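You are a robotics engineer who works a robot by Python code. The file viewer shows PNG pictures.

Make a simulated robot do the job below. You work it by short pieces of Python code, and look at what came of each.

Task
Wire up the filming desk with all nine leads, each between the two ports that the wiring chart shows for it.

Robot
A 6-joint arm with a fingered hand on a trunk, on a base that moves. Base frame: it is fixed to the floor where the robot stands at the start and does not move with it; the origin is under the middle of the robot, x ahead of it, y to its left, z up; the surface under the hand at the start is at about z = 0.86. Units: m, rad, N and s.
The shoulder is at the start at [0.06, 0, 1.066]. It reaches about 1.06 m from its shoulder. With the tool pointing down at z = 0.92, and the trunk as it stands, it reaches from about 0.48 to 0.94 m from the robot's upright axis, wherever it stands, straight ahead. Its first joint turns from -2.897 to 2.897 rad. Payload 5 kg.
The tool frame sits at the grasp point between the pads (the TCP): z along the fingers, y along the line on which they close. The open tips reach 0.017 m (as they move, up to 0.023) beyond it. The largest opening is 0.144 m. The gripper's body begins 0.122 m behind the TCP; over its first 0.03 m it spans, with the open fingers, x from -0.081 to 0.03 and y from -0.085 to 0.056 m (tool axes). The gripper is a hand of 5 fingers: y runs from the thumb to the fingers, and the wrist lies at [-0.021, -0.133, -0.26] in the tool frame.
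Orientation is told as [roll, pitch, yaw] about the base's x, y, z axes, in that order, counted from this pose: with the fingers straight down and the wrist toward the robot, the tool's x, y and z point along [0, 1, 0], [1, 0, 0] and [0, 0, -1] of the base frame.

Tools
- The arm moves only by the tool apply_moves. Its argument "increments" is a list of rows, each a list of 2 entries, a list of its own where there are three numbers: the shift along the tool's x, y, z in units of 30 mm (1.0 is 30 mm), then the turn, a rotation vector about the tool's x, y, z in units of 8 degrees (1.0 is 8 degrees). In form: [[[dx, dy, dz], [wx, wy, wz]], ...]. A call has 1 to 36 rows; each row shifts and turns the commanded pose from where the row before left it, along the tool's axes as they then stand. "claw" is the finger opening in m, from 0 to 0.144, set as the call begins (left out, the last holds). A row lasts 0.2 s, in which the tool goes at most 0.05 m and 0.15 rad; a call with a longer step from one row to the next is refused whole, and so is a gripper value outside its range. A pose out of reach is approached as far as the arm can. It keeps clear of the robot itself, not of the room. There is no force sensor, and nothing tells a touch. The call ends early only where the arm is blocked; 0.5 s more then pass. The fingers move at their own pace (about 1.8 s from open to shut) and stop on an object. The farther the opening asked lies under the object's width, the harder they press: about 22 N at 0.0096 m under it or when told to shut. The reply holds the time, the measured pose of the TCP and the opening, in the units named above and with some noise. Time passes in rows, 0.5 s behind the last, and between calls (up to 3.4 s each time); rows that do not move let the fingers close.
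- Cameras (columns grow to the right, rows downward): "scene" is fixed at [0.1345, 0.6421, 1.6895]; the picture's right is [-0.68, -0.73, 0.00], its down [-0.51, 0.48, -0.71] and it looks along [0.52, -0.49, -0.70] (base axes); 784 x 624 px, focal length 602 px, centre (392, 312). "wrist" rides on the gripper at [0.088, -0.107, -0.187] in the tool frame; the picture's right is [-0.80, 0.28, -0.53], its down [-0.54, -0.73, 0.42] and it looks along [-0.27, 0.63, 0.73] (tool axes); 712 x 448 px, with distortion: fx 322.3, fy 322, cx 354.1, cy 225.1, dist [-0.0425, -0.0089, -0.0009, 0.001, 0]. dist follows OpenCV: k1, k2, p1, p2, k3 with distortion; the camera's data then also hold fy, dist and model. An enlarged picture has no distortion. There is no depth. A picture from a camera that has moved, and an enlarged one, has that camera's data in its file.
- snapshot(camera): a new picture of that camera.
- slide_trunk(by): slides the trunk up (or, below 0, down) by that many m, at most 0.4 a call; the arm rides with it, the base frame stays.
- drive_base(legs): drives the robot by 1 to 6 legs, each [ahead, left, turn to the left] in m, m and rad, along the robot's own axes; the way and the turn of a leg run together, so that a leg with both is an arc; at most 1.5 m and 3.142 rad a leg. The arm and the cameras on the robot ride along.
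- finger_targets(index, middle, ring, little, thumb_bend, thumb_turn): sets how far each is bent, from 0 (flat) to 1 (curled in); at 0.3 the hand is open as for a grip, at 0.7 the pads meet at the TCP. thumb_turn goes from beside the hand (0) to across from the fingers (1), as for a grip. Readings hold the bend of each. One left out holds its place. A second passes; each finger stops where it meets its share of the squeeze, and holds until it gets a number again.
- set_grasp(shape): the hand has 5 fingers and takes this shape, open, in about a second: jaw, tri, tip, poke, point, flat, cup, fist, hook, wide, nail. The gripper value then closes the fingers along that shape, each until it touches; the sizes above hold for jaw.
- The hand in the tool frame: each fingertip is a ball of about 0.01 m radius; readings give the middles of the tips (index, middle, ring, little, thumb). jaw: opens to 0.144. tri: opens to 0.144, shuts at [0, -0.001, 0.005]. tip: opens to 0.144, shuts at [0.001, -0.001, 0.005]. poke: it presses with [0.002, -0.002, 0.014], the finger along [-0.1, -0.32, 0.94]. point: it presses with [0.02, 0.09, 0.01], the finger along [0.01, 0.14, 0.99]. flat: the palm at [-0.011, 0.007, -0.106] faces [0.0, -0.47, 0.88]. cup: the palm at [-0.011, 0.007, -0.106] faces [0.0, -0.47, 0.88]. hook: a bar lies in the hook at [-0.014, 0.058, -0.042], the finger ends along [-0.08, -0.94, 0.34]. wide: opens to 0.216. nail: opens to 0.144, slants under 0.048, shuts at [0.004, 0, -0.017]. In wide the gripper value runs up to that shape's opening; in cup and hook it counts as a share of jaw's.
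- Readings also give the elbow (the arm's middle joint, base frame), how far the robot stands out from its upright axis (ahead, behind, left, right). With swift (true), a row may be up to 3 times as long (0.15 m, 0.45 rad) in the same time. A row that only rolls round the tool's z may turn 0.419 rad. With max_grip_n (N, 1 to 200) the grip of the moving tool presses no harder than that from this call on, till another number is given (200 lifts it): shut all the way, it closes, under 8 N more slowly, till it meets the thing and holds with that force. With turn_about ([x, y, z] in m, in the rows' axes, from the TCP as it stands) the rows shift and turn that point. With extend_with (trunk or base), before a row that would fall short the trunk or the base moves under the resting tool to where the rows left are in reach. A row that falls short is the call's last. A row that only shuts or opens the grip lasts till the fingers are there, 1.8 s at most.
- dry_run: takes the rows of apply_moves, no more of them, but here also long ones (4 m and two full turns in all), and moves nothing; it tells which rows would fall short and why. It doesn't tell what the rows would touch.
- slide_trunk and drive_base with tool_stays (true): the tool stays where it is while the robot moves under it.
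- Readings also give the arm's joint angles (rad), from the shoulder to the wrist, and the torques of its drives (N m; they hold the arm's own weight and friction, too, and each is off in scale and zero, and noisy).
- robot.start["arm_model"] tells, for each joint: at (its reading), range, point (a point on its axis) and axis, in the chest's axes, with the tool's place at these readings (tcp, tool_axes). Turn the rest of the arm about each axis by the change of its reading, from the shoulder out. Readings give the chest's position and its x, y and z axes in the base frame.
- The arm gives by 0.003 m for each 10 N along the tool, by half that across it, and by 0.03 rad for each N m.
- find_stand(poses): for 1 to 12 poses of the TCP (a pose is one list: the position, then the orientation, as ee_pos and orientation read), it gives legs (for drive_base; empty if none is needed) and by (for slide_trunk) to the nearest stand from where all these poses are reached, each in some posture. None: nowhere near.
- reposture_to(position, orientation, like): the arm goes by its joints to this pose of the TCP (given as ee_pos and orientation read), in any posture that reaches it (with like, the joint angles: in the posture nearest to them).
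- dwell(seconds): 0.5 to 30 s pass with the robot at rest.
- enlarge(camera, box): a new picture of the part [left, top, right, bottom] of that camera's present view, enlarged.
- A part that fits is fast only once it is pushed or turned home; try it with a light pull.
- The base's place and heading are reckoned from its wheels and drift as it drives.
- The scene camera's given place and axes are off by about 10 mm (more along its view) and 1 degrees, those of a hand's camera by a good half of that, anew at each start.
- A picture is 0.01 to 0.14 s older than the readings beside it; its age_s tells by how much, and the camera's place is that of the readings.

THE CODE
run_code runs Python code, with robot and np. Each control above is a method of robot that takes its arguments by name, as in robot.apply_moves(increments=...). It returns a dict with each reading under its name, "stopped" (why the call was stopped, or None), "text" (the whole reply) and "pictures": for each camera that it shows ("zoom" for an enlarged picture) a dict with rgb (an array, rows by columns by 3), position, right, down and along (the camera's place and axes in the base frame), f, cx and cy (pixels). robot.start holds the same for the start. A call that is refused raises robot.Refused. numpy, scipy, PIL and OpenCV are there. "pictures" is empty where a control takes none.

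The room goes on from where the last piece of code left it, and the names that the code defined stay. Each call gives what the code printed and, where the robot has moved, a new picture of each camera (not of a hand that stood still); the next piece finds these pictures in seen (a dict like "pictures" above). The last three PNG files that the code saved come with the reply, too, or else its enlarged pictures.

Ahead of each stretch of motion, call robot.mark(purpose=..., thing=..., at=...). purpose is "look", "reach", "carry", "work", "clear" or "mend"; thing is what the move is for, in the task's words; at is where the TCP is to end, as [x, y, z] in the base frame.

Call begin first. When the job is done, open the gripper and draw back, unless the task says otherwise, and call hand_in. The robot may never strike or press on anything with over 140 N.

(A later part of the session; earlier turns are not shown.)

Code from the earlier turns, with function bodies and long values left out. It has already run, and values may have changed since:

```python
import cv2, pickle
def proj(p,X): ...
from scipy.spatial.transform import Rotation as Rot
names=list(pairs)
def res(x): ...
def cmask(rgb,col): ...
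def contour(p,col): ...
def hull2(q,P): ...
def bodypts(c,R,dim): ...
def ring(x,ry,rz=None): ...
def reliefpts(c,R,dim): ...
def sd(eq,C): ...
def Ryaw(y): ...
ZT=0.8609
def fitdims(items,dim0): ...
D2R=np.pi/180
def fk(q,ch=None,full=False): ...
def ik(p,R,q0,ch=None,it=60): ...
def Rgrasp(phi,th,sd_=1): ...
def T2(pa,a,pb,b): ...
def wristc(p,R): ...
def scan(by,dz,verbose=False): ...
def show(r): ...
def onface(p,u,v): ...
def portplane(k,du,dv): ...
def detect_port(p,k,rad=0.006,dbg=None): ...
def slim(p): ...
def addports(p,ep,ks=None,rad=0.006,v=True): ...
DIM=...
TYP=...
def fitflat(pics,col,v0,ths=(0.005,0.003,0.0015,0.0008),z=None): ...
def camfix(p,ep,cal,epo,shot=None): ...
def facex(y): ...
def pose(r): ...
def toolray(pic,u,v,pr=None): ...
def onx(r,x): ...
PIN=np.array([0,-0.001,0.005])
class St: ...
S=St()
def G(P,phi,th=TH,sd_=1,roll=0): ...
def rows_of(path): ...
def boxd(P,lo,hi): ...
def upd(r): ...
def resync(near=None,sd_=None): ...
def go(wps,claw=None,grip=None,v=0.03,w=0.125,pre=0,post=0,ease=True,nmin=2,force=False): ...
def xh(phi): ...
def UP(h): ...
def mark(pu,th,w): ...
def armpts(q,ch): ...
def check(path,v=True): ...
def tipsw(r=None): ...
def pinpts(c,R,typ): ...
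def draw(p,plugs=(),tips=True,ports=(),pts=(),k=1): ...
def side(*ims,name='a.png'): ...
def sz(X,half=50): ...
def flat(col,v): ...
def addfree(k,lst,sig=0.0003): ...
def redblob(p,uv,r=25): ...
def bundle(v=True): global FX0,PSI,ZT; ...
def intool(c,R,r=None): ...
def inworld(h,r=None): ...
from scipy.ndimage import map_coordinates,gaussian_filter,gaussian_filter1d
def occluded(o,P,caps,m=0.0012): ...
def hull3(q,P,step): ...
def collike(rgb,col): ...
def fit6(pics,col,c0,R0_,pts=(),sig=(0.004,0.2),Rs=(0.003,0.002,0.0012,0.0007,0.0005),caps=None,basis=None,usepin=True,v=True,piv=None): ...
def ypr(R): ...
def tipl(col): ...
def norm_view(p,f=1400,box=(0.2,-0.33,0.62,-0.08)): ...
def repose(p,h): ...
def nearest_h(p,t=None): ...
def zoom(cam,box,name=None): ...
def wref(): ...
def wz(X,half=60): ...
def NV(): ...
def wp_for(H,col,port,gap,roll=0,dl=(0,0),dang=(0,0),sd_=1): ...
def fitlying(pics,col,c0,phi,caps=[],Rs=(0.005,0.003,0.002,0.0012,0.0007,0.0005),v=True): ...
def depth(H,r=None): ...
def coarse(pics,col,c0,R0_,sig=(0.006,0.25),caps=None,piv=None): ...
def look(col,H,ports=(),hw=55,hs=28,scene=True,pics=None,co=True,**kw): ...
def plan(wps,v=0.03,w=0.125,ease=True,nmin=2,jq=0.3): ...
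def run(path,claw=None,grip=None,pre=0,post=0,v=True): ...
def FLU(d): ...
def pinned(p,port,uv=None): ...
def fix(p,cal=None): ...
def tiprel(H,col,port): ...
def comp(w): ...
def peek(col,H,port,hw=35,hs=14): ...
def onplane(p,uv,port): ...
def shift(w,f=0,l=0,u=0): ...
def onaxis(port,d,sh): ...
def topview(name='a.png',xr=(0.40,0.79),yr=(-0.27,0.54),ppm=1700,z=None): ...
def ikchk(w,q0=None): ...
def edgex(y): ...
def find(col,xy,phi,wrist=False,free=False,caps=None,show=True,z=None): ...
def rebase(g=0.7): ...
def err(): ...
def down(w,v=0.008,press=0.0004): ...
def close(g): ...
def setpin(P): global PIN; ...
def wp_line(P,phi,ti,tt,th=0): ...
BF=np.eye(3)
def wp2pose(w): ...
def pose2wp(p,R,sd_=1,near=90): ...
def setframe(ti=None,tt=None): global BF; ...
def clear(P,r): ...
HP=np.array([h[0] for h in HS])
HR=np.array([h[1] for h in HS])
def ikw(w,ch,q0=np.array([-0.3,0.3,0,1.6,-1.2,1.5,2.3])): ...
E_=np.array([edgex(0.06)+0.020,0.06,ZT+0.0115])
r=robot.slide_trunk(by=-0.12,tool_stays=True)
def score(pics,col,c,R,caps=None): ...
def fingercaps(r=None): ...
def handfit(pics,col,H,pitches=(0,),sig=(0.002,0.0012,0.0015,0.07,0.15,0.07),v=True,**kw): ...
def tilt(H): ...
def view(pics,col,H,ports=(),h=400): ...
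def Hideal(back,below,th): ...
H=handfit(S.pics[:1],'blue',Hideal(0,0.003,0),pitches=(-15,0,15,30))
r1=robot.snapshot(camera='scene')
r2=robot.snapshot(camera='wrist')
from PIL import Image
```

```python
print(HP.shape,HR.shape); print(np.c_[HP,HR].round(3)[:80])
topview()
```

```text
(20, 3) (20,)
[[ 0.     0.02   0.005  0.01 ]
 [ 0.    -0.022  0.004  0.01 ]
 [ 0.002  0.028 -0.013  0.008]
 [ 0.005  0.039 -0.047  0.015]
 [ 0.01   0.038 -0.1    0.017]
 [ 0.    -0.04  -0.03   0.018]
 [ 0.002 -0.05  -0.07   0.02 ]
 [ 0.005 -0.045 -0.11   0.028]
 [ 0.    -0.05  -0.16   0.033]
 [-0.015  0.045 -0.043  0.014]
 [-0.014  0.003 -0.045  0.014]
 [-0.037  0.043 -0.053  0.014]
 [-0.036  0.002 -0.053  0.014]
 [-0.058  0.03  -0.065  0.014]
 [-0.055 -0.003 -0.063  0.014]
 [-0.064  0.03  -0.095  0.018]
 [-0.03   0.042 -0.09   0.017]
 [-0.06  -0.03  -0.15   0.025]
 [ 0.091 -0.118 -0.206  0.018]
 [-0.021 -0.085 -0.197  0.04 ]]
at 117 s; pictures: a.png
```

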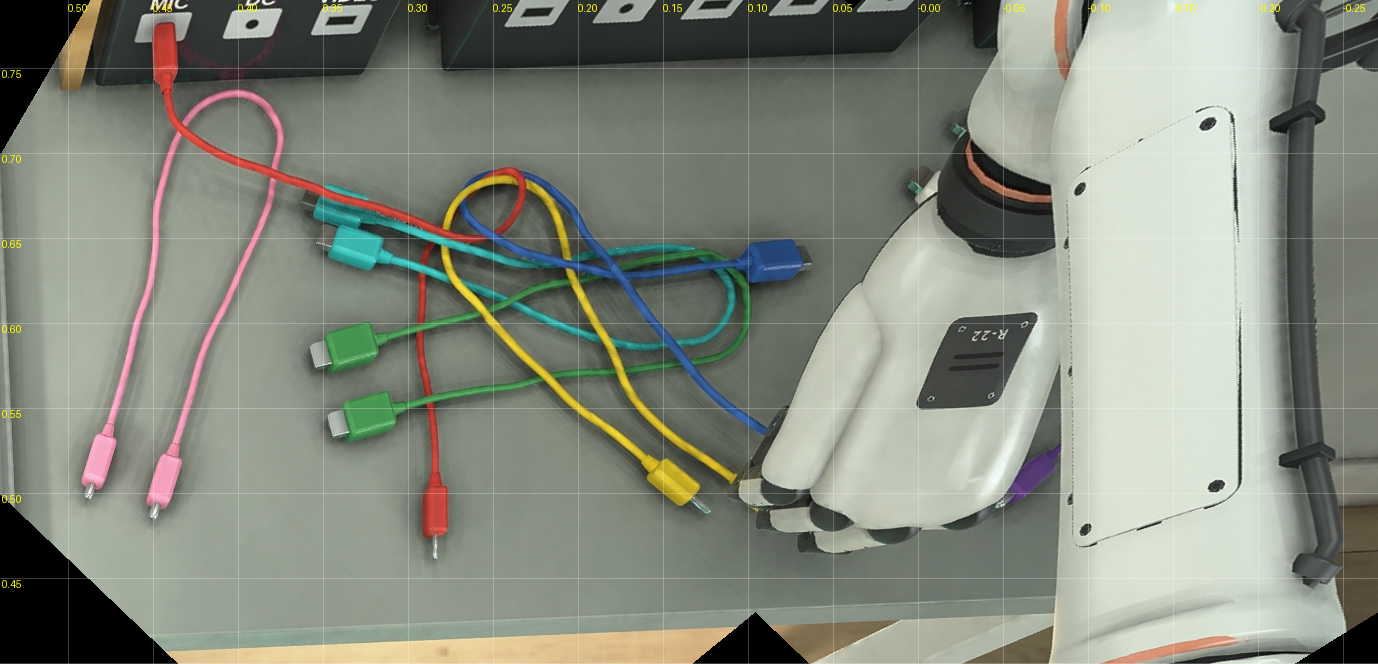

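```python
E_=np.array([edgex(0.06)+0.020,0.06,ZT+0.0118])
w1=G(E_+UP(0.022),-62,50); w2=G(E_,-60,55)
path=plan([w1,w2],v=0.02); check(path)
print(np.round(path,3))
for w in (w2,):
    p,R=wp2pose(w);P=p+HP@R.T;print(np.c_[P[:,0]-edgex(P[:,1]),P[:,2]-ZT,HR].round(3)[:18])
```

```text
rows 8 clear rack/shelf/chart/table [0.163 0.11  0.118 0.017] [(0, 67), (0, 66), (0, 66), (7, 12)] lim 0.02 q6 1.95 dq 0.13 err 0.0000 [-0.39 -0.24  2.16 -1.39  1.95  2.98]
[[  0.52    0.06    0.896 -73.891  20.666   1.      0.024]
 [  0.501   0.06    0.896 -71.444  26.674   1.      0.017]
 [  0.482   0.06    0.896 -68.853  33.045   1.      0.01 ]
 [  0.467   0.06    0.896 -66.261  39.436   1.      0.005]
 [  0.456   0.06    0.896 -63.678  45.83    1.      0.001]
 [  0.454   0.06    0.89  -61.184  52.034   1.      0.   ]
 [  0.454   0.06    0.878 -60.314  54.213   1.      0.   ]
 [  0.454   0.06    0.873 -60.     55.      1.      0.   ]]
[[-0.011 -0.006  0.01 ]
 [ 0.023  0.011  0.01 ]
 [-0.028  0.003  0.008]
 [-0.056  0.02   0.015]
 [-0.086  0.053  0.017]
 [ 0.018  0.037  0.018]
 [ 0.003  0.064  0.02 ]
 [-0.024  0.087  0.028]
 [-0.049  0.113  0.033]
 [-0.059  0.     0.014]
 [-0.026  0.018  0.014]
 [-0.063 -0.01   0.014]
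 [-0.03   0.007  0.014]
 [-0.06  -0.013  0.014]
 [-0.032  0.     0.014]
 [-0.077 -0.001  0.018]
 [-0.084  0.017  0.017]
 [-0.06   0.055  0.025]]
at 117 s; pictures: none, as the robot has not moved
```

```python
E_=np.array([edgex(0.06)+0.023,0.06,ZT+0.0118])
w1=G(E_+UP(0.020),-54,52); w2=G(E_,-52,56)
mark('carry','blue lead',w2)
r=go([w1,w2],v=0.02)
print(r['fingertips'],r['bend'], (tipsw()[[0,4],2]-ZT).round(4))
Hp=Hideal(0.0,-0.002,42)
c,R=inworld(Hp)
side(wz(c,60)['rgb'],sz(c,30)['rgb'])
```

```text
rows 9 clear rack/shelf/chart/table [0.162 0.109 0.118 0.015] [(0, 67), (0, 66), (0, 66), (8, 2)] lim 0.05 q6 1.84 dq 0.12 err 0.0000 [-0.39 -0.33  2.25 -1.39  1.84  2.95]
t 119.2 err mm [0.6 0.7 3.9] mrad [ -4. -16.   3.] w 0.0233 tq [0.67, -4.49, 0.73, -11.81, -0.52, 0.03, -1.01]
[[0.0073, -0.001, -0.0011], [-0.0119, -0.0054, -0.0675], [-0.0349, -0.0099, -0.0792], [-0.0528, -0.0121, -0.0882], [0.0001, -0.0367, 0.0069]] [0.73, 0.93, 0.95, 0.96, 0.68, 1.0] [0.0149 0.0192]
at 119 s; pictures: scene, wrist, a.png
```

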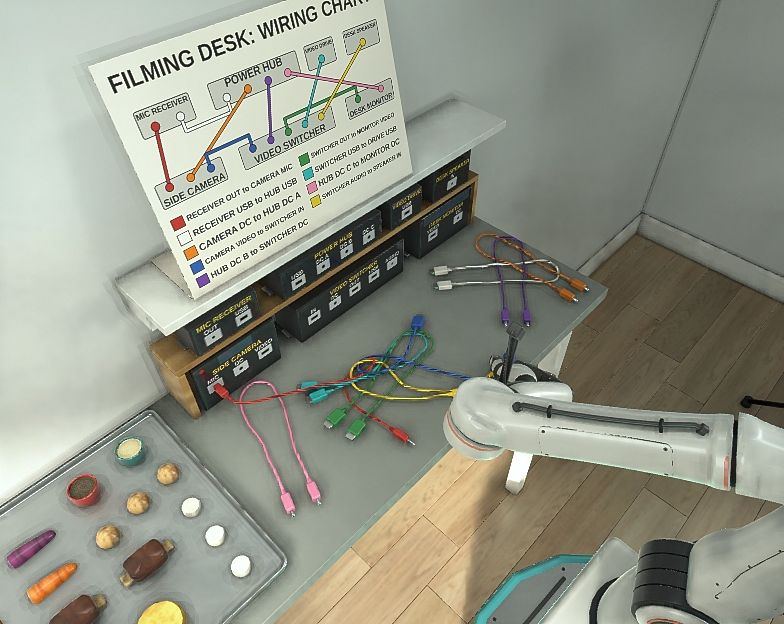

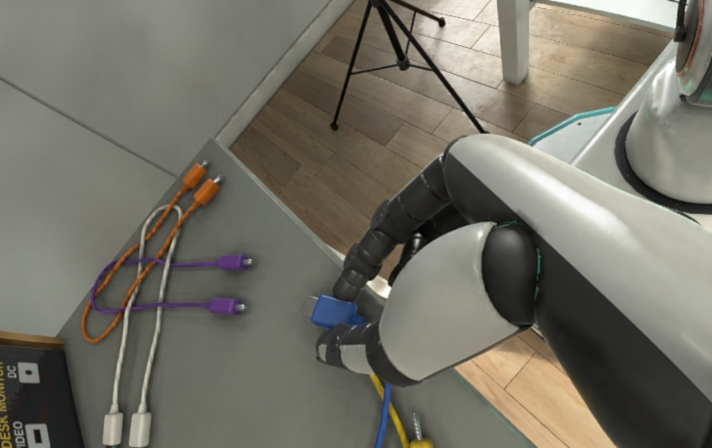

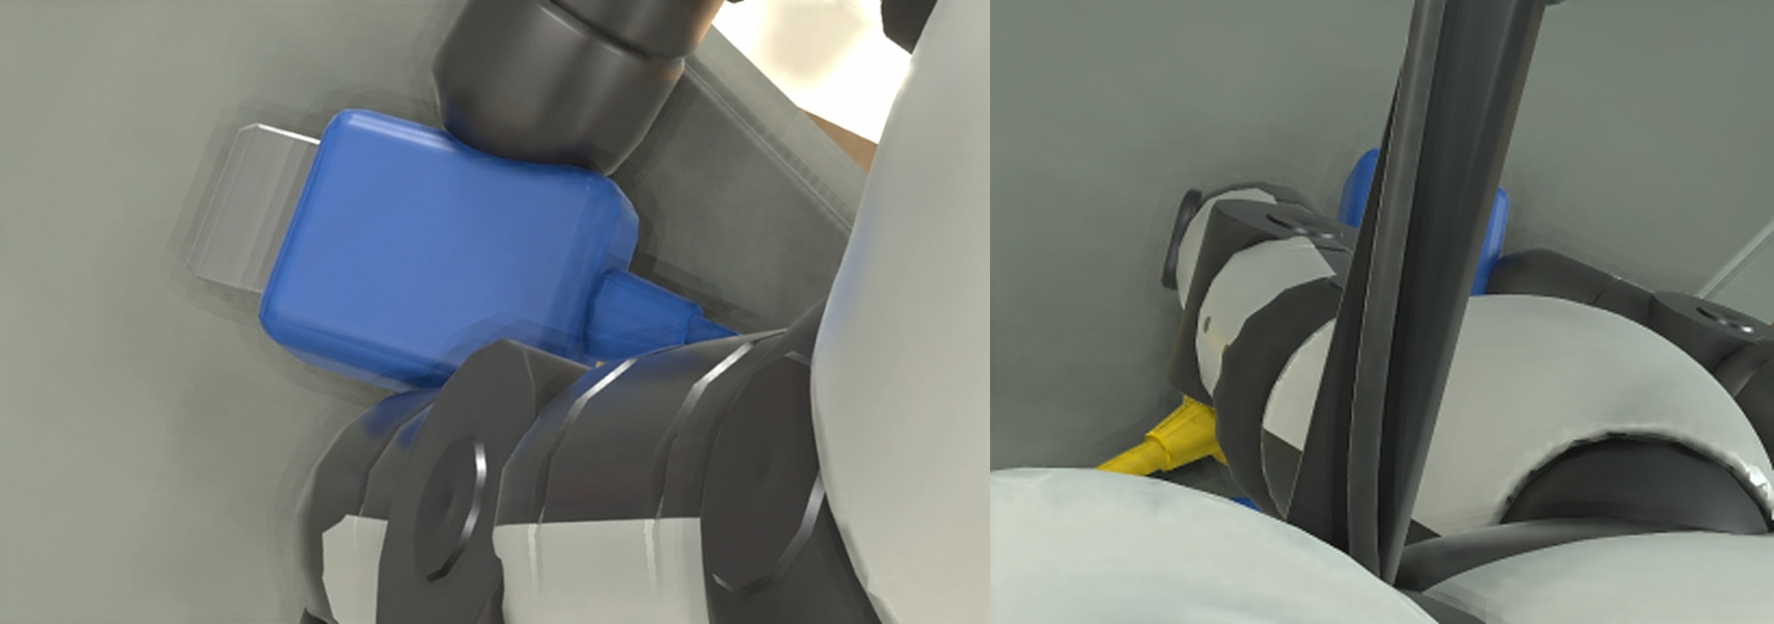

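```python
Hold=H
pics=[wz(c,60)]
Hp=Hideal(0.0,0.002,25)
H=handfit(pics,'blue',Hp,pitches=(-20,-10,0,10,20),sig=(0.003,0.002,0.003,0.1,0.2,0.12))
view(pics,'blue',H,h=600)
c,R=inworld(H); print('low corner',(bodypts(c,R,DIM['hdmi'])[:,2].min()-ZT)*1000,'relief',(reliefpts(c,R,DIM['hdmi'])[:,2].min()-ZT)*1000)
print(tilt(Hold)); depth(Hold)
```

```text
starts [(np.float32(0.4), np.float64(-57.3)), (np.float32(0.32), np.float64(-42.5)), (np.float32(0.33), np.float64(-29.8)), (np.float32(0.39), np.float64(-18.7)), (np.float32(0.46), np.float64(-9.9))]
plug [0.4549 0.0611 0.8751] [-51.3  -9.9   4. ] tilt in hand 46.8
tips in plug frame (mm) [[2.5, -17.4, 1.8], [5.2, 19.7, 3.1]]
low corner 5.5885487083263685 relief 7.339781502710641
-3.212562831671162
tips in plug frame (mm) [[0.7, -17.4, 1.4], [4.6, 19.7, 2.1]]
at 119 s; pictures: a.png
```

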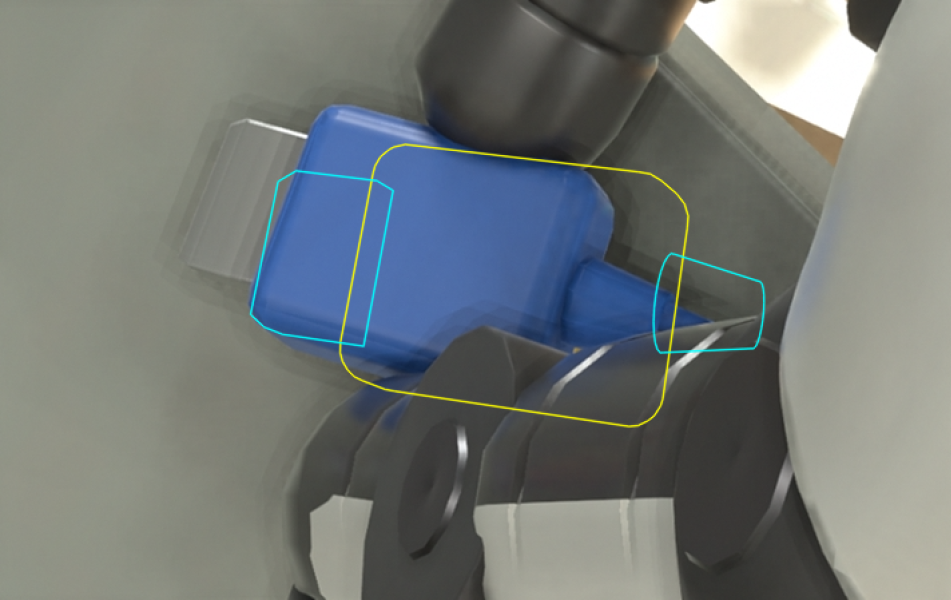

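```python
def hfit(pics,col,H,pitches=(0,),sig=(0.004,0.0015,0.003,0.1,0.2,0.12),v=True):
    c0,R0_=inworld(H);p,Rt=pose(S.last);pv=R0_.T@(p+Rt@PIN-c0);out=[]
    for dp in pitches:
        R=R0_@Rot.from_euler('y',dp*D2R).as_matrix();c=c0+R0_@pv-R@pv
        c,R=coarse(pics,col,c,R,sig=sig,piv=pv)
        c,R=fit6(pics,col,c,R,sig=np.array(sig)*0.7,piv=R.T@(p+Rt@PIN-c),Rs=(0.0015,0.001,0.0007,0.0005),v=False);out.append((score(pics,col,c,R),c,R))
    if v: print('starts',[(round(float(o[0]),2),ypr(o[2]).tolist()) for o in out])
    _,c,R=max(out,key=lambda o:o[0]);H2=intool(c,R)
    if v: print('plug',c,ypr(R),'tilt in hand %.1f'%tilt(H2));depth(H2)
    return H2
H=hfit(pics,'blue',Hideal(0.006,0.002,25),pitches=(-20,-10,0,10,20))
view(pics,'blue',H,h=600)
c,R=inworld(H); print('low corner',(bodypts(c,R,DIM['hdmi'])[:,2].min()-ZT)*1000,'relief',(reliefpts(c,R,DIM['hdmi'])[:,2].min()-ZT)*1000)
```

```text
starts [(0.63, [-61.5, -49.5, 2.6]), (0.6, [-60.8, -45.3, 2.5]), (0.64, [-60.7, -22.7, 7.0]), (0.64, [-60.5, -20.2, 7.4]), (0.65, [-59.9, -10.8, 7.6])]
plug [0.4584 0.0551 0.8782] [-59.9 -10.8   7.6] tilt in hand 45.7
tips in plug frame (mm) [[-2.4, -17.0, 0.7], [-5.0, 20.1, 0.6]]
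low corner 8.058911279949289 relief 10.090833791928212
at 119 s; pictures: a.png
```

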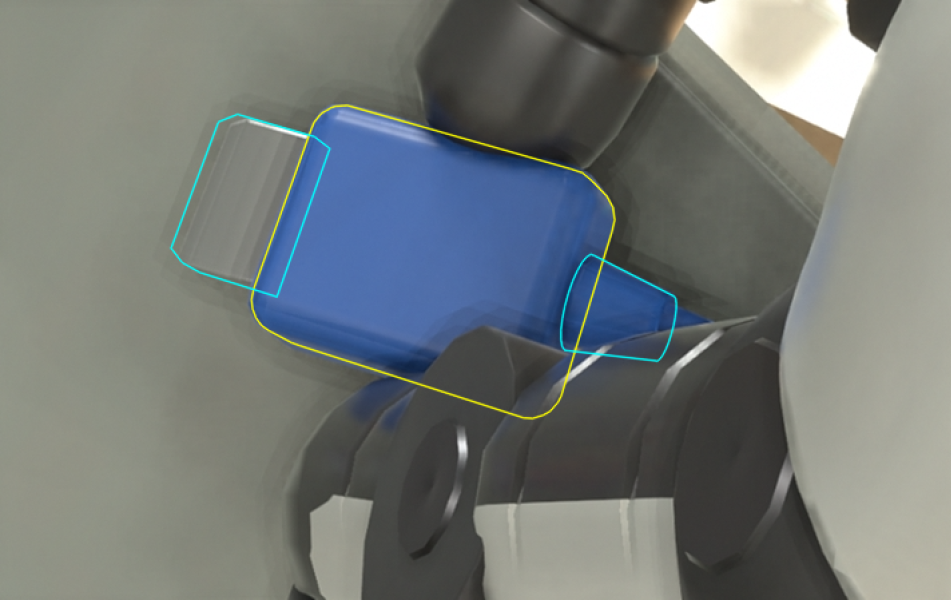

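```python
c,R=inworld(H)
a=wz(c+np.array([0,0.02,0]),110); b=sz(c+np.array([0.01,0.03,0]),55)
side(draw(a,[('blue',c,R)]),draw(b,[('blue',c,R)]))
print(a['rgb'].shape,b['rgb'].shape, tipsw()[[0,4]])
topview('b.png')
```

```text
(449, 712, 3) (624, 784, 3) [[0.4427 0.0483 0.8762]
 [0.4728 0.0699 0.8804]]
at 119 s; pictures: a.png, b.png
```

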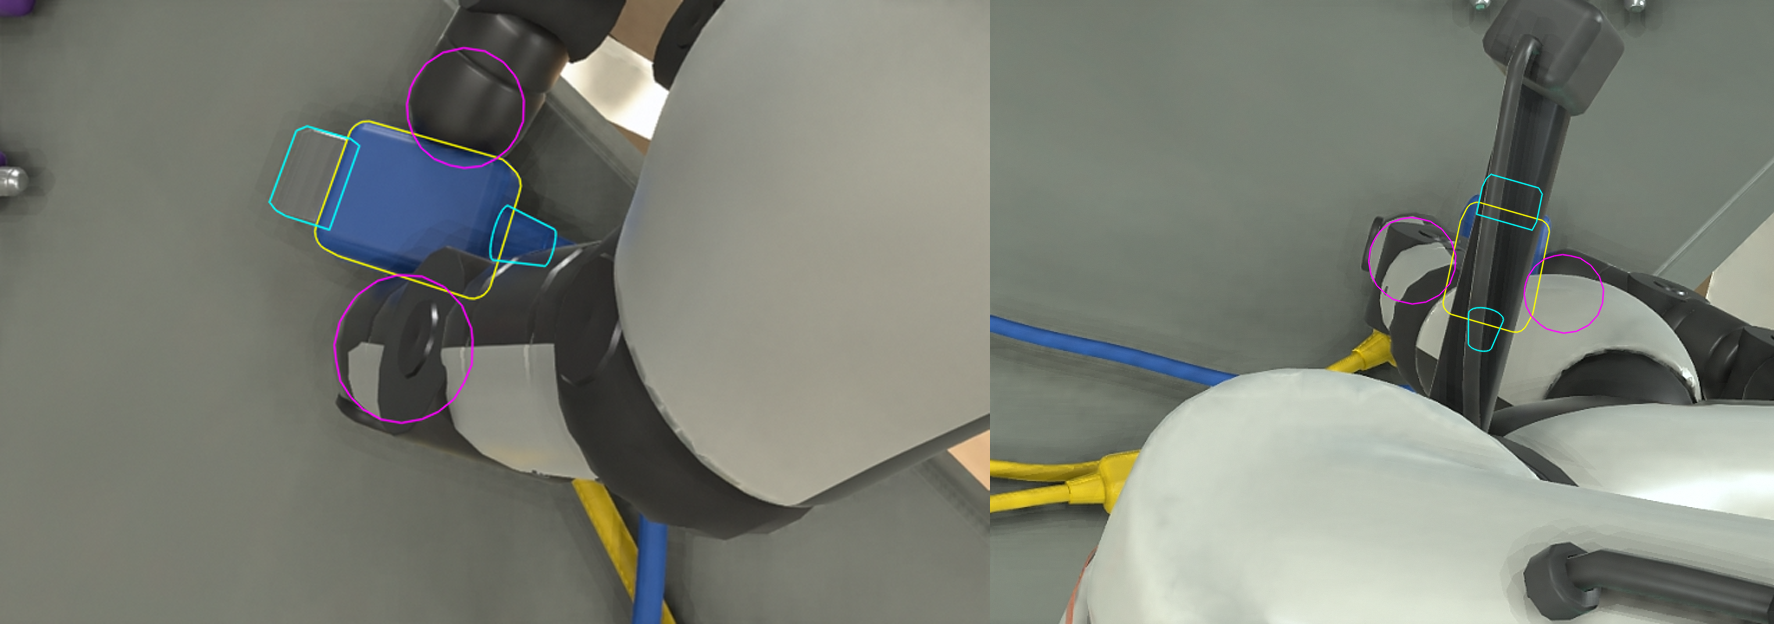

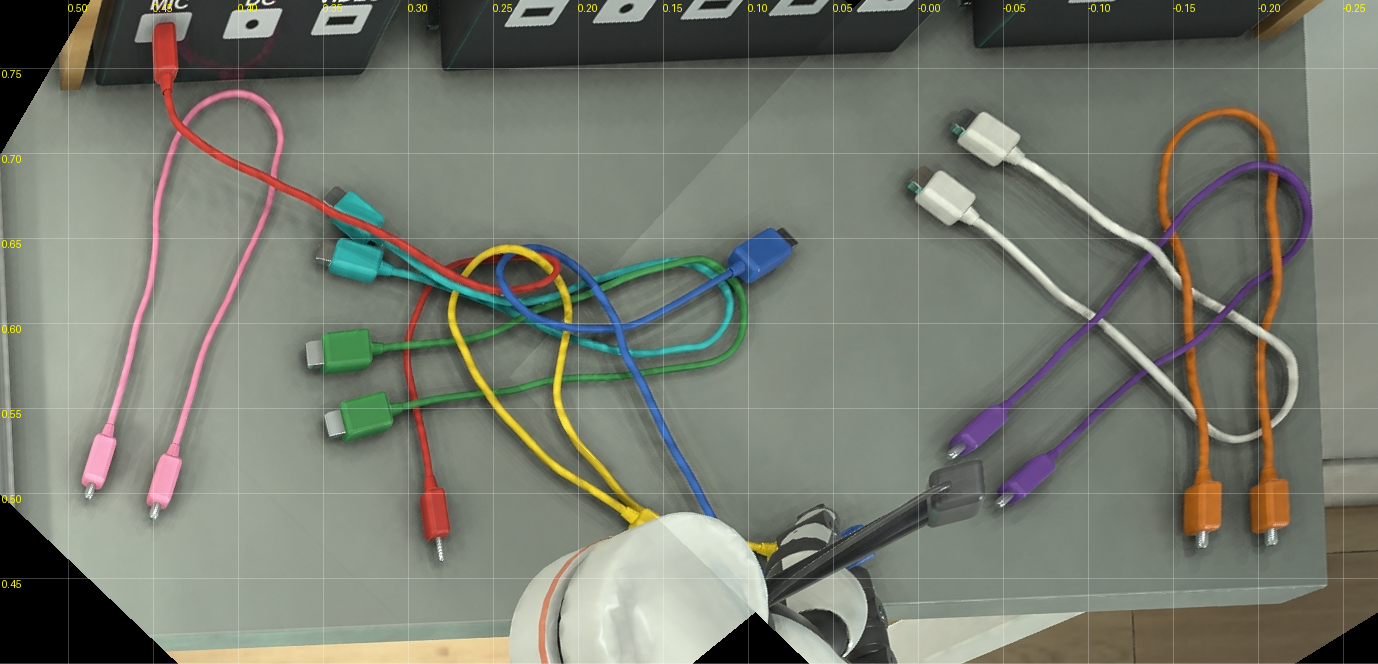

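```python
Hn=Hideal(0.003,0.0007,45)
wg=wp_for(Hn,'blue','sw_in',0.022,dl=(0,0.003)); print(wg)
w1=S.w.copy(); w1[:3]+=UP(0.04); w1[4]=52; w1[3]=-48
w2=G([0.60,0.19,ZT+0.095],-18,46)
path=plan([w1,w2,wg],v=0.035); check(path); print(np.round(path,3))
check([wp_for(Hn,'blue','sw_in',-0.012)])
```

```text
[ 0.7013  0.2426  0.9111  2.4179 45.      1.      0.    ]
rows 13 clear rack/shelf/chart/table [0.037 0.064 0.073 0.021] [(12, 1), (12, 18), (12, 18), (0, 2)] lim 0.14 q6 1.19 dq 0.19 err 0.0000 [-0.3   0.06  1.68 -0.94  1.19  2.17]
[[  0.457   0.06    0.89  -50.708  54.39    1.      0.   ]
 [  0.459   0.061   0.919 -46.267  51.265   1.      0.   ]
 [  0.478   0.081   0.934 -40.328  49.372   1.      0.   ]
 [  0.5     0.104   0.942 -35.714  48.317   1.      0.   ]
 [  0.524   0.126   0.948 -31.52   47.561   1.      0.   ]
 [  0.548   0.148   0.952 -27.393  46.961   1.      0.   ]
 [  0.573   0.17    0.955 -23.08   46.457   1.      0.   ]
 [  0.599   0.189   0.956 -18.165  46.013   1.      0.   ]
 [  0.626   0.206   0.952 -12.616  45.603   1.      0.   ]
 [  0.653   0.221   0.941  -7.248  45.274   1.      0.   ]
 [  0.679   0.233   0.926  -2.097  45.065   1.      0.   ]
 [  0.695   0.24    0.915   1.171  45.005   1.      0.   ]
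 [  0.701   0.243   0.911   2.418  45.      1.      0.   ]]
rows 1 clear rack/shelf/chart/table [0.003 0.032 0.04  0.024] [(0, 1), (0, 18), (0, 18), (0, 11)] lim 0.86 q6 1.19 dq 0.82 err 0.0000 [-0.28  0.15  1.58 -0.93  1.19  2.14]
at 119 s; pictures: none, as the robot has not moved
```

```python
mark('carry','blue lead',wg)
r=go([w1,w2,wg],v=0.035,grip=16)
print(r['fingertips'][0],r['fingertips'][4],r['bend'],r['gripper_width'])
c,R=inworld(H)
pics=[pinned(wz(c+R@[0.015,0,0],70),'sw_in'),sz(c+R@[0.015,0,0],30)]
H=hfit(pics[:1],'blue',H,pitches=(-8,0,8))
view(pics,'blue',H,ports=['sw_in'],h=600)
print(tiprel(H,'blue','sw_in'))
```

```text
rows 13 clear rack/shelf/chart/table [0.037 0.064 0.073 0.021] [(12, 1), (12, 18), (12, 18), (0, 2)] lim 0.14 q6 1.19 dq 0.19 err 0.0000 [-0.3   0.06  1.68 -0.94  1.19  2.17]
t 122.2 err mm [ 1.2 -0.1 -0.3] mrad [-4. -4. -3.] w 0.023 tq [-0.34, -19.56, 0.63, -18.13, -2.16, -1.24, -0.2]
[0.008, 0.0007, 0.0001] [-0.0053, -0.0338, 0.0066] [0.73, 0.93, 0.95, 0.96, 0.68, 1.0] 0.023
starts [(0.62, [8.3, -20.5, 50.3]), (0.52, [5.4, 0.6, -14.8]), (0.51, [5.4, 0.6, -15.2])]
plug [0.6991 0.2403 0.9286] [  8.3 -20.5  50.3] tilt in hand 24.7
tips in plug frame (mm) [[-4.0, -27.5, 2.2], [-3.1, -3.7, -26.8]]
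(array([-28.88,   0.09,  29.69]), array([  8.3, -20.5,  50.3]))
at 122 s; pictures: scene, wrist, a.png
```

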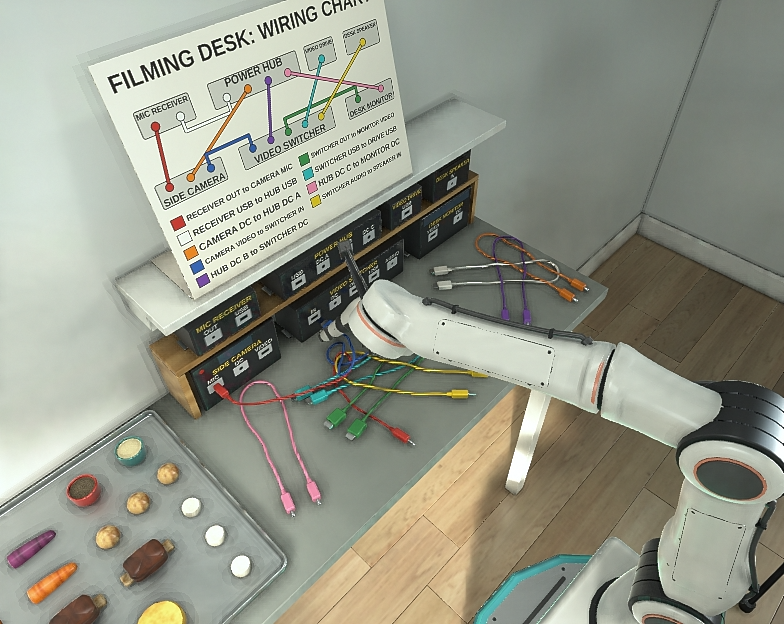

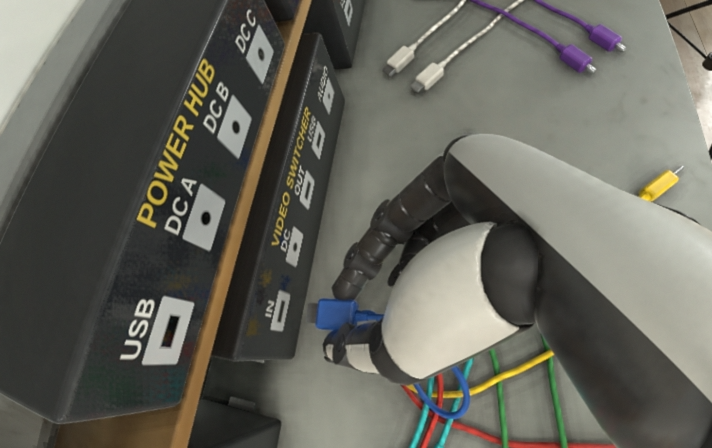

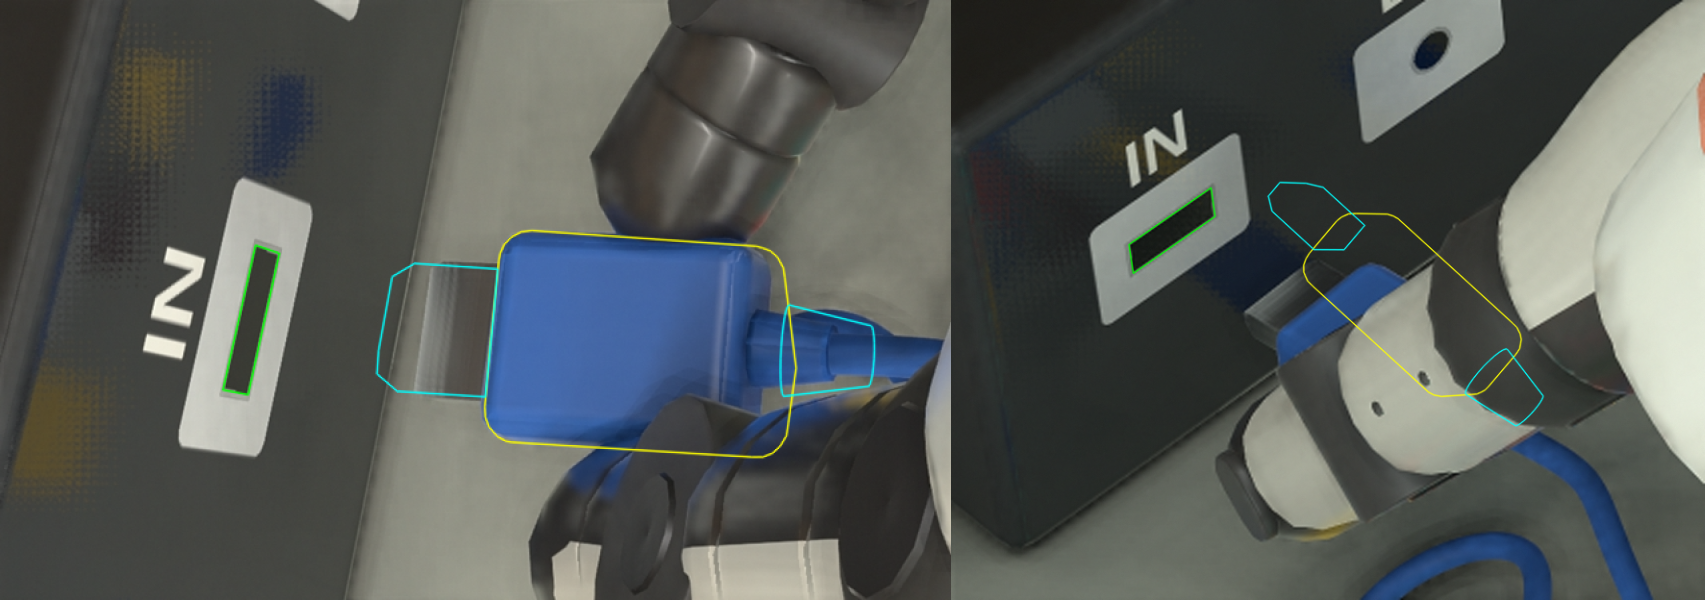

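```python
F=np.array(S.last['fingertips'])
def Hpads(back,below,th,yaw=0):
    F=np.array(S.last['fingertips']);m=F[0]-F[4];m/=np.linalg.norm(m);z=np.array([0,0,1.]);z=z-m*(m@z);z/=np.linalg.norm(z)
    B=np.c_[np.cross(m,z),m,z];R=B@Rgrasp(0,th*D2R).T@Ryaw(yaw*D2R);return (F[0]+F[4])/2+m*0.0012+R@np.array([back,0,-below]),R
c,R=inworld(Hpads(0.003,0.001,56))
pics=[pinned(wz(c+R@[0.004,0,0],45),'sw_in',None),pinned(sz(c+R@[0.022,0,0],22),'sw_in')]
pw=pinned(wz(c+R@[0.015,0,0],70),'sw_in'); pics[0]['shift']=pw['shift']
for th in (45,52,58,65):
    Hh=Hpads(0.003,0.001,th);c0,R0=inworld(Hh)
    c1,R1=fit6(pics[:1],'blue',c0,R0,sig=(0.003,0.0015,0.002,0.06,0.12,0.1),v=True)
    H1=intool(c1,R1);print(th,round(float(score(pics[:1],'blue',c1,R1)),2),ypr(R1),round(tilt(H1),1));depth(H1)
    if th==58: H=H1
view(pics,'blue',H,ports=['sw_in'],h=620)
```

```text
port not found in wrist
fit d [0.9 0.  0.6] [ 0.8 -3.  -0.5] +- [0.4 0.2 1.2] [2.  2.5 0.6] n [112, 68] rms 0.13
45 0.72 [ 6.4 -3.9  0.9] -122.0
tips in plug frame (mm) [[-9.6, -22.2, -5.1], [-38.9, -2.6, -18.3]]
fit d [ 1.1  0.5 -0. ] [ 0.1 -0.3 -2. ] +- [1.1 1.  1.9] [3.4 6.8 4.8] n [12] rms 0.2
52 0.05 [-124.2  -17.7 -156.1] -80.7
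tips in plug frame (mm) [[-10.3, -7.7, -7.4], [15.7, -7.5, 19.7]]
fit d [-0.5  0.5  0.4] [-0.1 -1.6  2.5] +- [2.3 1.3 1.7] [3.4 5.1 4.1] n [0, 12] rms 0.11
58 0.09 [121.7  58.9 -48. ] 170.0
tips in plug frame (mm) [[-6.6, -17.8, -12.0], [-42.3, -13.0, -1.6]]
fit d [ 0.8 -0.4 -0.8] [-1.2  3.3  0.6] +- [1.2 1.4 1.6] [3.2 4.7 4.4] n [0, 45] rms 0.15
65 0.16 [ 72.4 -30.2  95.9] -92.4
tips in plug frame (mm) [[-8.3, -5.9, -3.1], [-8.1, -30.5, 25.3]]
at 122 s; pictures: a.png
```

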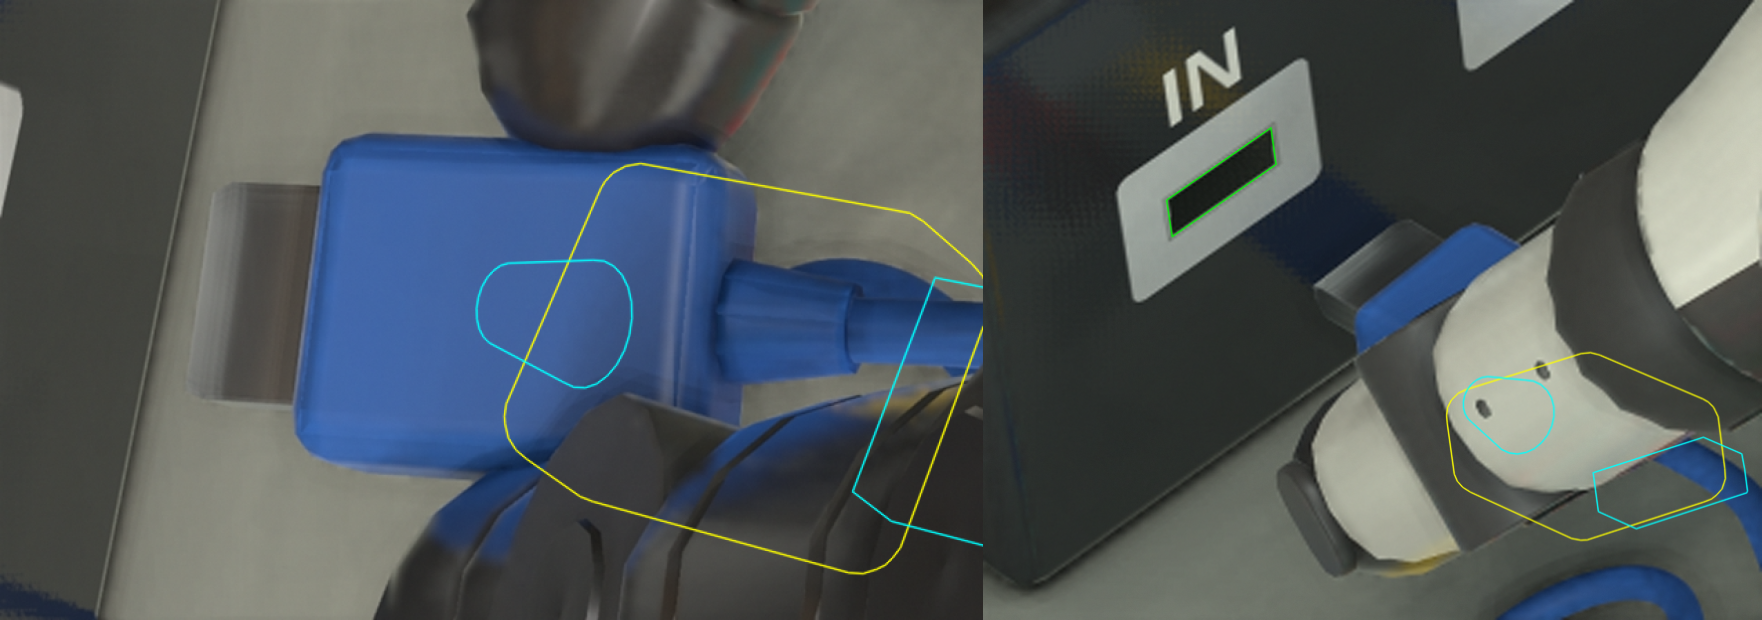

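```python
R0=np.array([[0,1,0],[1,0,0],[0,0,-1.]]).T
print(pose(S.last)[1].round(3),S.R.round(3))
import types
used=set()
for k,f in list(globals().items()):
    if isinstance(f,types.FunctionType) and f.__globals__ is globals():
        def names(co):
            s=set(co.co_names)
            for c_ in co.co_consts:
                if isinstance(c_,types.CodeType): s|=names(c_)
            return s
        used|={n for n in names(f.__code__) if n in globals()}
print(sorted(used))
```

```text
[[ 0.732 -0.022  0.681]
 [-0.269 -0.928  0.258]
 [ 0.626 -0.372 -0.686]] [[ 0.736 -0.021  0.677]
 [-0.269 -0.927  0.263]
 [ 0.622 -0.376 -0.687]]
['AX', 'BF', 'CAL', 'CH', 'CORN', 'CUR', 'ConvexHull', 'D2R', 'DIM', 'EPO', 'FLU', 'FREE', 'FX0', 'G', 'HP', 'HR', 'HUE', 'Image', 'ImageDraw', 'JI', 'LOW', 'MP', 'MR', 'NV', 'OBS', 'OFF', 'PIN', 'PINS', 'PL', 'PORT', 'PSI', 'PT', 'PchipInterpolator', 'Q0', 'R', 'R0', 'RNG', 'Rgrasp', 'Rof', 'Rot', 'Ryaw', 'S', 'SPH', 'T', 'TA', 'TOBS', 'TYP', 'UP', 'W', 'Z', 'ZT', '_a', '_b', '_fix0', 'allh', 'am', 'armpts', 'bodypts', 'boxd', 'camR', 'camfix', 'check', 'clear', 'cmask', 'coarse', 'collike', 'contour', 'cv2', 'depth', 'detect_port', 'distance_transform_edt', 'draw', 'edgex', 'err', 'facex', 'fingercaps', 'fit6', 'fix', 'fk', 'gaussian_filter1d', 'go', 'grid', 'hull2', 'hull3', 'ik', 'ims', 'intool', 'inworld', 'items', 'kind', 'last', 'least_squares', 'map_coordinates', 'mark', 'names', 'np', 'occluded', 'ortho', 'p', 'pairs', 'pics', 'pinned', 'pinpts', 'plan', 'portplane', 'pose', 'pose2wp', 'proj', 'r_', 'ray', 'reliefpts', 'repose', 'resync', 'ring', 'robot', 'roll', 'rows_of', 'run', 's', 'score', 'sd', 'seen', 'setpin', 'side', 'slim', 'sz', 'tilt', 'tipl', 'tips', 'tipsw', 'tri', 'up', 'upd', 'w', 'wp2pose', 'wref', 'wz', 'x', 'xh',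 'ypr', 'zoom', 'zoomat', 'zp']
at 122 s; pictures: none, as the robot has not moved
```

```python
def t_():
    global H,pics
    c,R=inworld(Hpads(0.003,0.001,56))
    pw=pinned(wz(c+R@[0.015,0,0],70),'sw_in')
    pics=[wz(c+R@[0.004,0,0],45),pinned(sz(c+R@[0.022,0,0],22),'sw_in')];pics[0]['shift']=pw['shift'];print(pw['shift'],pics[1]['shift'])
    for th in (45,52,58,65):
        c0,Ra=inworld(Hpads(0.003,0.001,th))
        c1,R1=fit6(pics[:1],'blue',c0,Ra,sig=(0.003,0.0015,0.002,0.06,0.12,0.1),v=True)
        H1=intool(c1,R1);print(th,round(float(score(pics[:1],'blue',c1,R1)),2),ypr(R1),round(tilt(H1),1));depth(H1)
        if th==58: H=H1
    view(pics,'blue',H,ports=['sw_in'],h=620)
t_()
```

```text
[ 0.0003 -0.0004  0.0002] [-0.     -0.0001  0.    ]
fit d [0.8 0.1 0.8] [ 1.  -3.  -0.7] +- [0.5 0.2 1.3] [2.2 2.6 0.7] n [90, 68] rms 0.11
45 0.88 [ 6.2 -3.8  1.1] 41.4
tips in plug frame (mm) [[-3.5, -17.7, 0.7], [-4.0, 19.8, 0.1]]
fit d [ 0.6 -0.1  0.8] [ 0.6 10.6 -1.9] +- [0.7 0.3 1.8] [2.2 1.4 0.6] n [79, 65] rms 0.17
52 0.77 [ 5.  16.8  0.3] 62.0
tips in plug frame (mm) [[-3.0, -17.6, -0.2], [-4.2, 19.9, -0.8]]
fit d [ 0.7 -0.1  1.1] [ 0.7  4.8 -1.9] +- [0.9 0.3 1.7] [2.2 1.4 0.6] n [79, 64] rms 0.16
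58 0.77 [ 5.1 17.   0.3] 62.2
tips in plug frame (mm) [[-3.1, -17.6, -0.2], [-4.3, 19.9, -0.7]]
fit d [ 0.7 -0.1  1.6] [ 0.9 -2.  -1.8] +- [1.2 0.3 1.7] [2.2 1.4 0.6] n [79, 64] rms 0.16
65 0.76 [ 5.  17.2  0.3] 62.4
tips in plug frame (mm) [[-3.1, -17.6, -0.2], [-4.3, 19.9, -0.7]]
at 122 s; pictures: a.png
```

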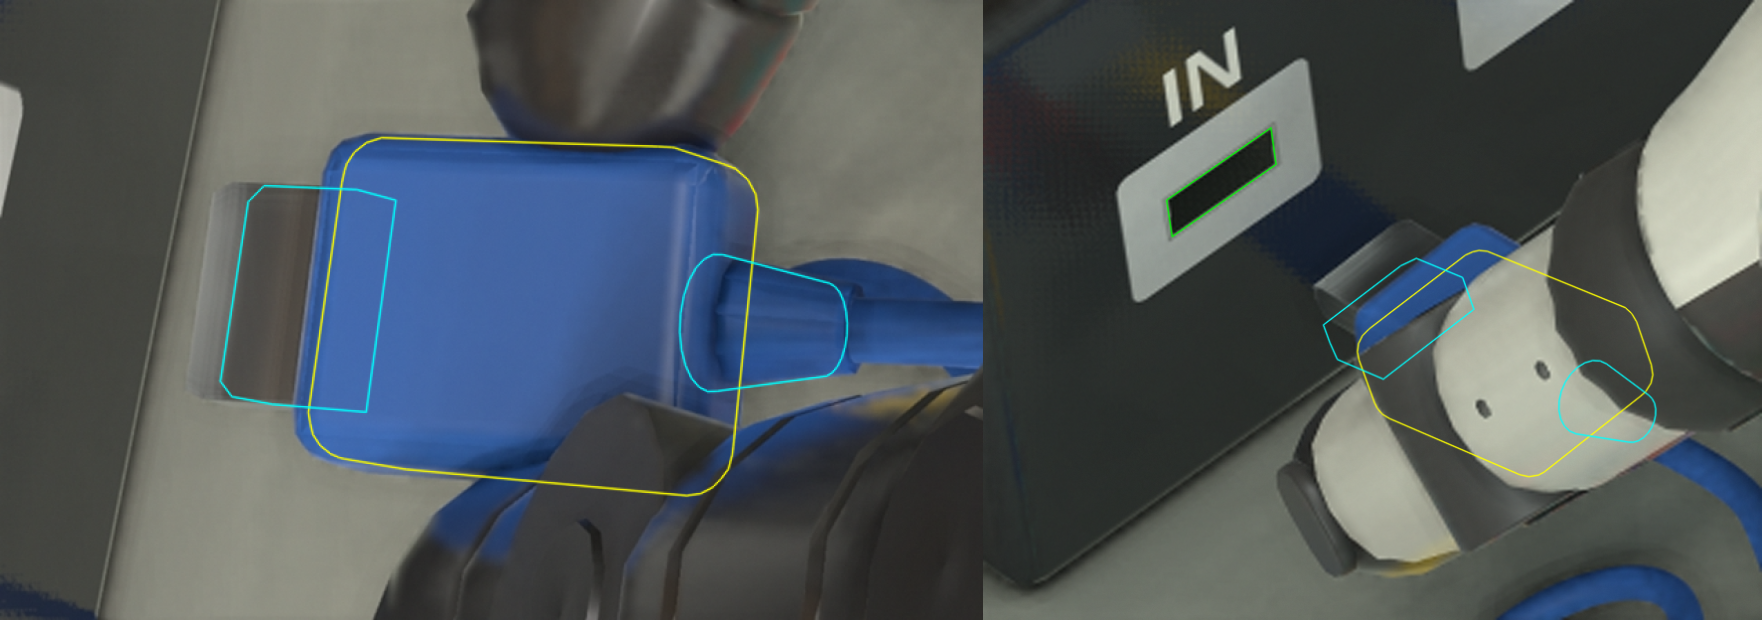

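```python
def t_():
    global H,pics
    c0,Ra=inworld(Hpads(0.0037,0.0004,43))
    c1,R1=fit6(pics[:1],'blue',c0,Ra,sig=(0.003,0.0015,0.002,0.06,0.12,0.1),v=True)
    H=intool(c1,R1);print(ypr(R1),tilt(H),tiprel(H,'blue','sw_in'))
    view(pics,'blue',H,ports=['sw_in'],h=620)
    c2,R2=fit6(pics,'blue',c1,R1,sig=(0.003,0.0015,0.002,0.06,0.12,0.1),Rs=(0.0012,0.0007,0.0005),v=True)
    H2=intool(c2,R2);print(ypr(R2),tilt(H2),tiprel(H2,'blue','sw_in'));depth(H2);S.H2=H2
    Image.open('a.png').save('b.png');view(pics,'blue',H2,ports=['sw_in'],h=620)
t_()
```

```text
fit d [-0.   0.1  0.4] [ 0.7 -1.2 -0.7] +- [0.4 0.2 1.3] [2.1 2.6 0.7] n [90, 68] rms 0.1
[ 6.2 -4.1  0.8] 41.12677681845013 (array([-20.01,  -1.52,   3.38]), array([ 6.2, -4.1,  0.8]))
fit d [ 0.2 -0.  -0.3] [0.3 1.4 0.1] +- [0.2 0.2 0.9] [2.  2.4 0.7] n [90, 69, 4, 29] rms 0.11
[ 6.4 -2.6  1.1] 42.57378289123429 (array([-19.8 ,  -1.49,   2.52]), array([ 6.4, -2.6,  1.1]))
tips in plug frame (mm) [[-3.6, -17.7, 0.5], [-4.0, 19.9, -0.1]]
at 122 s; pictures: b.png, a.png
```

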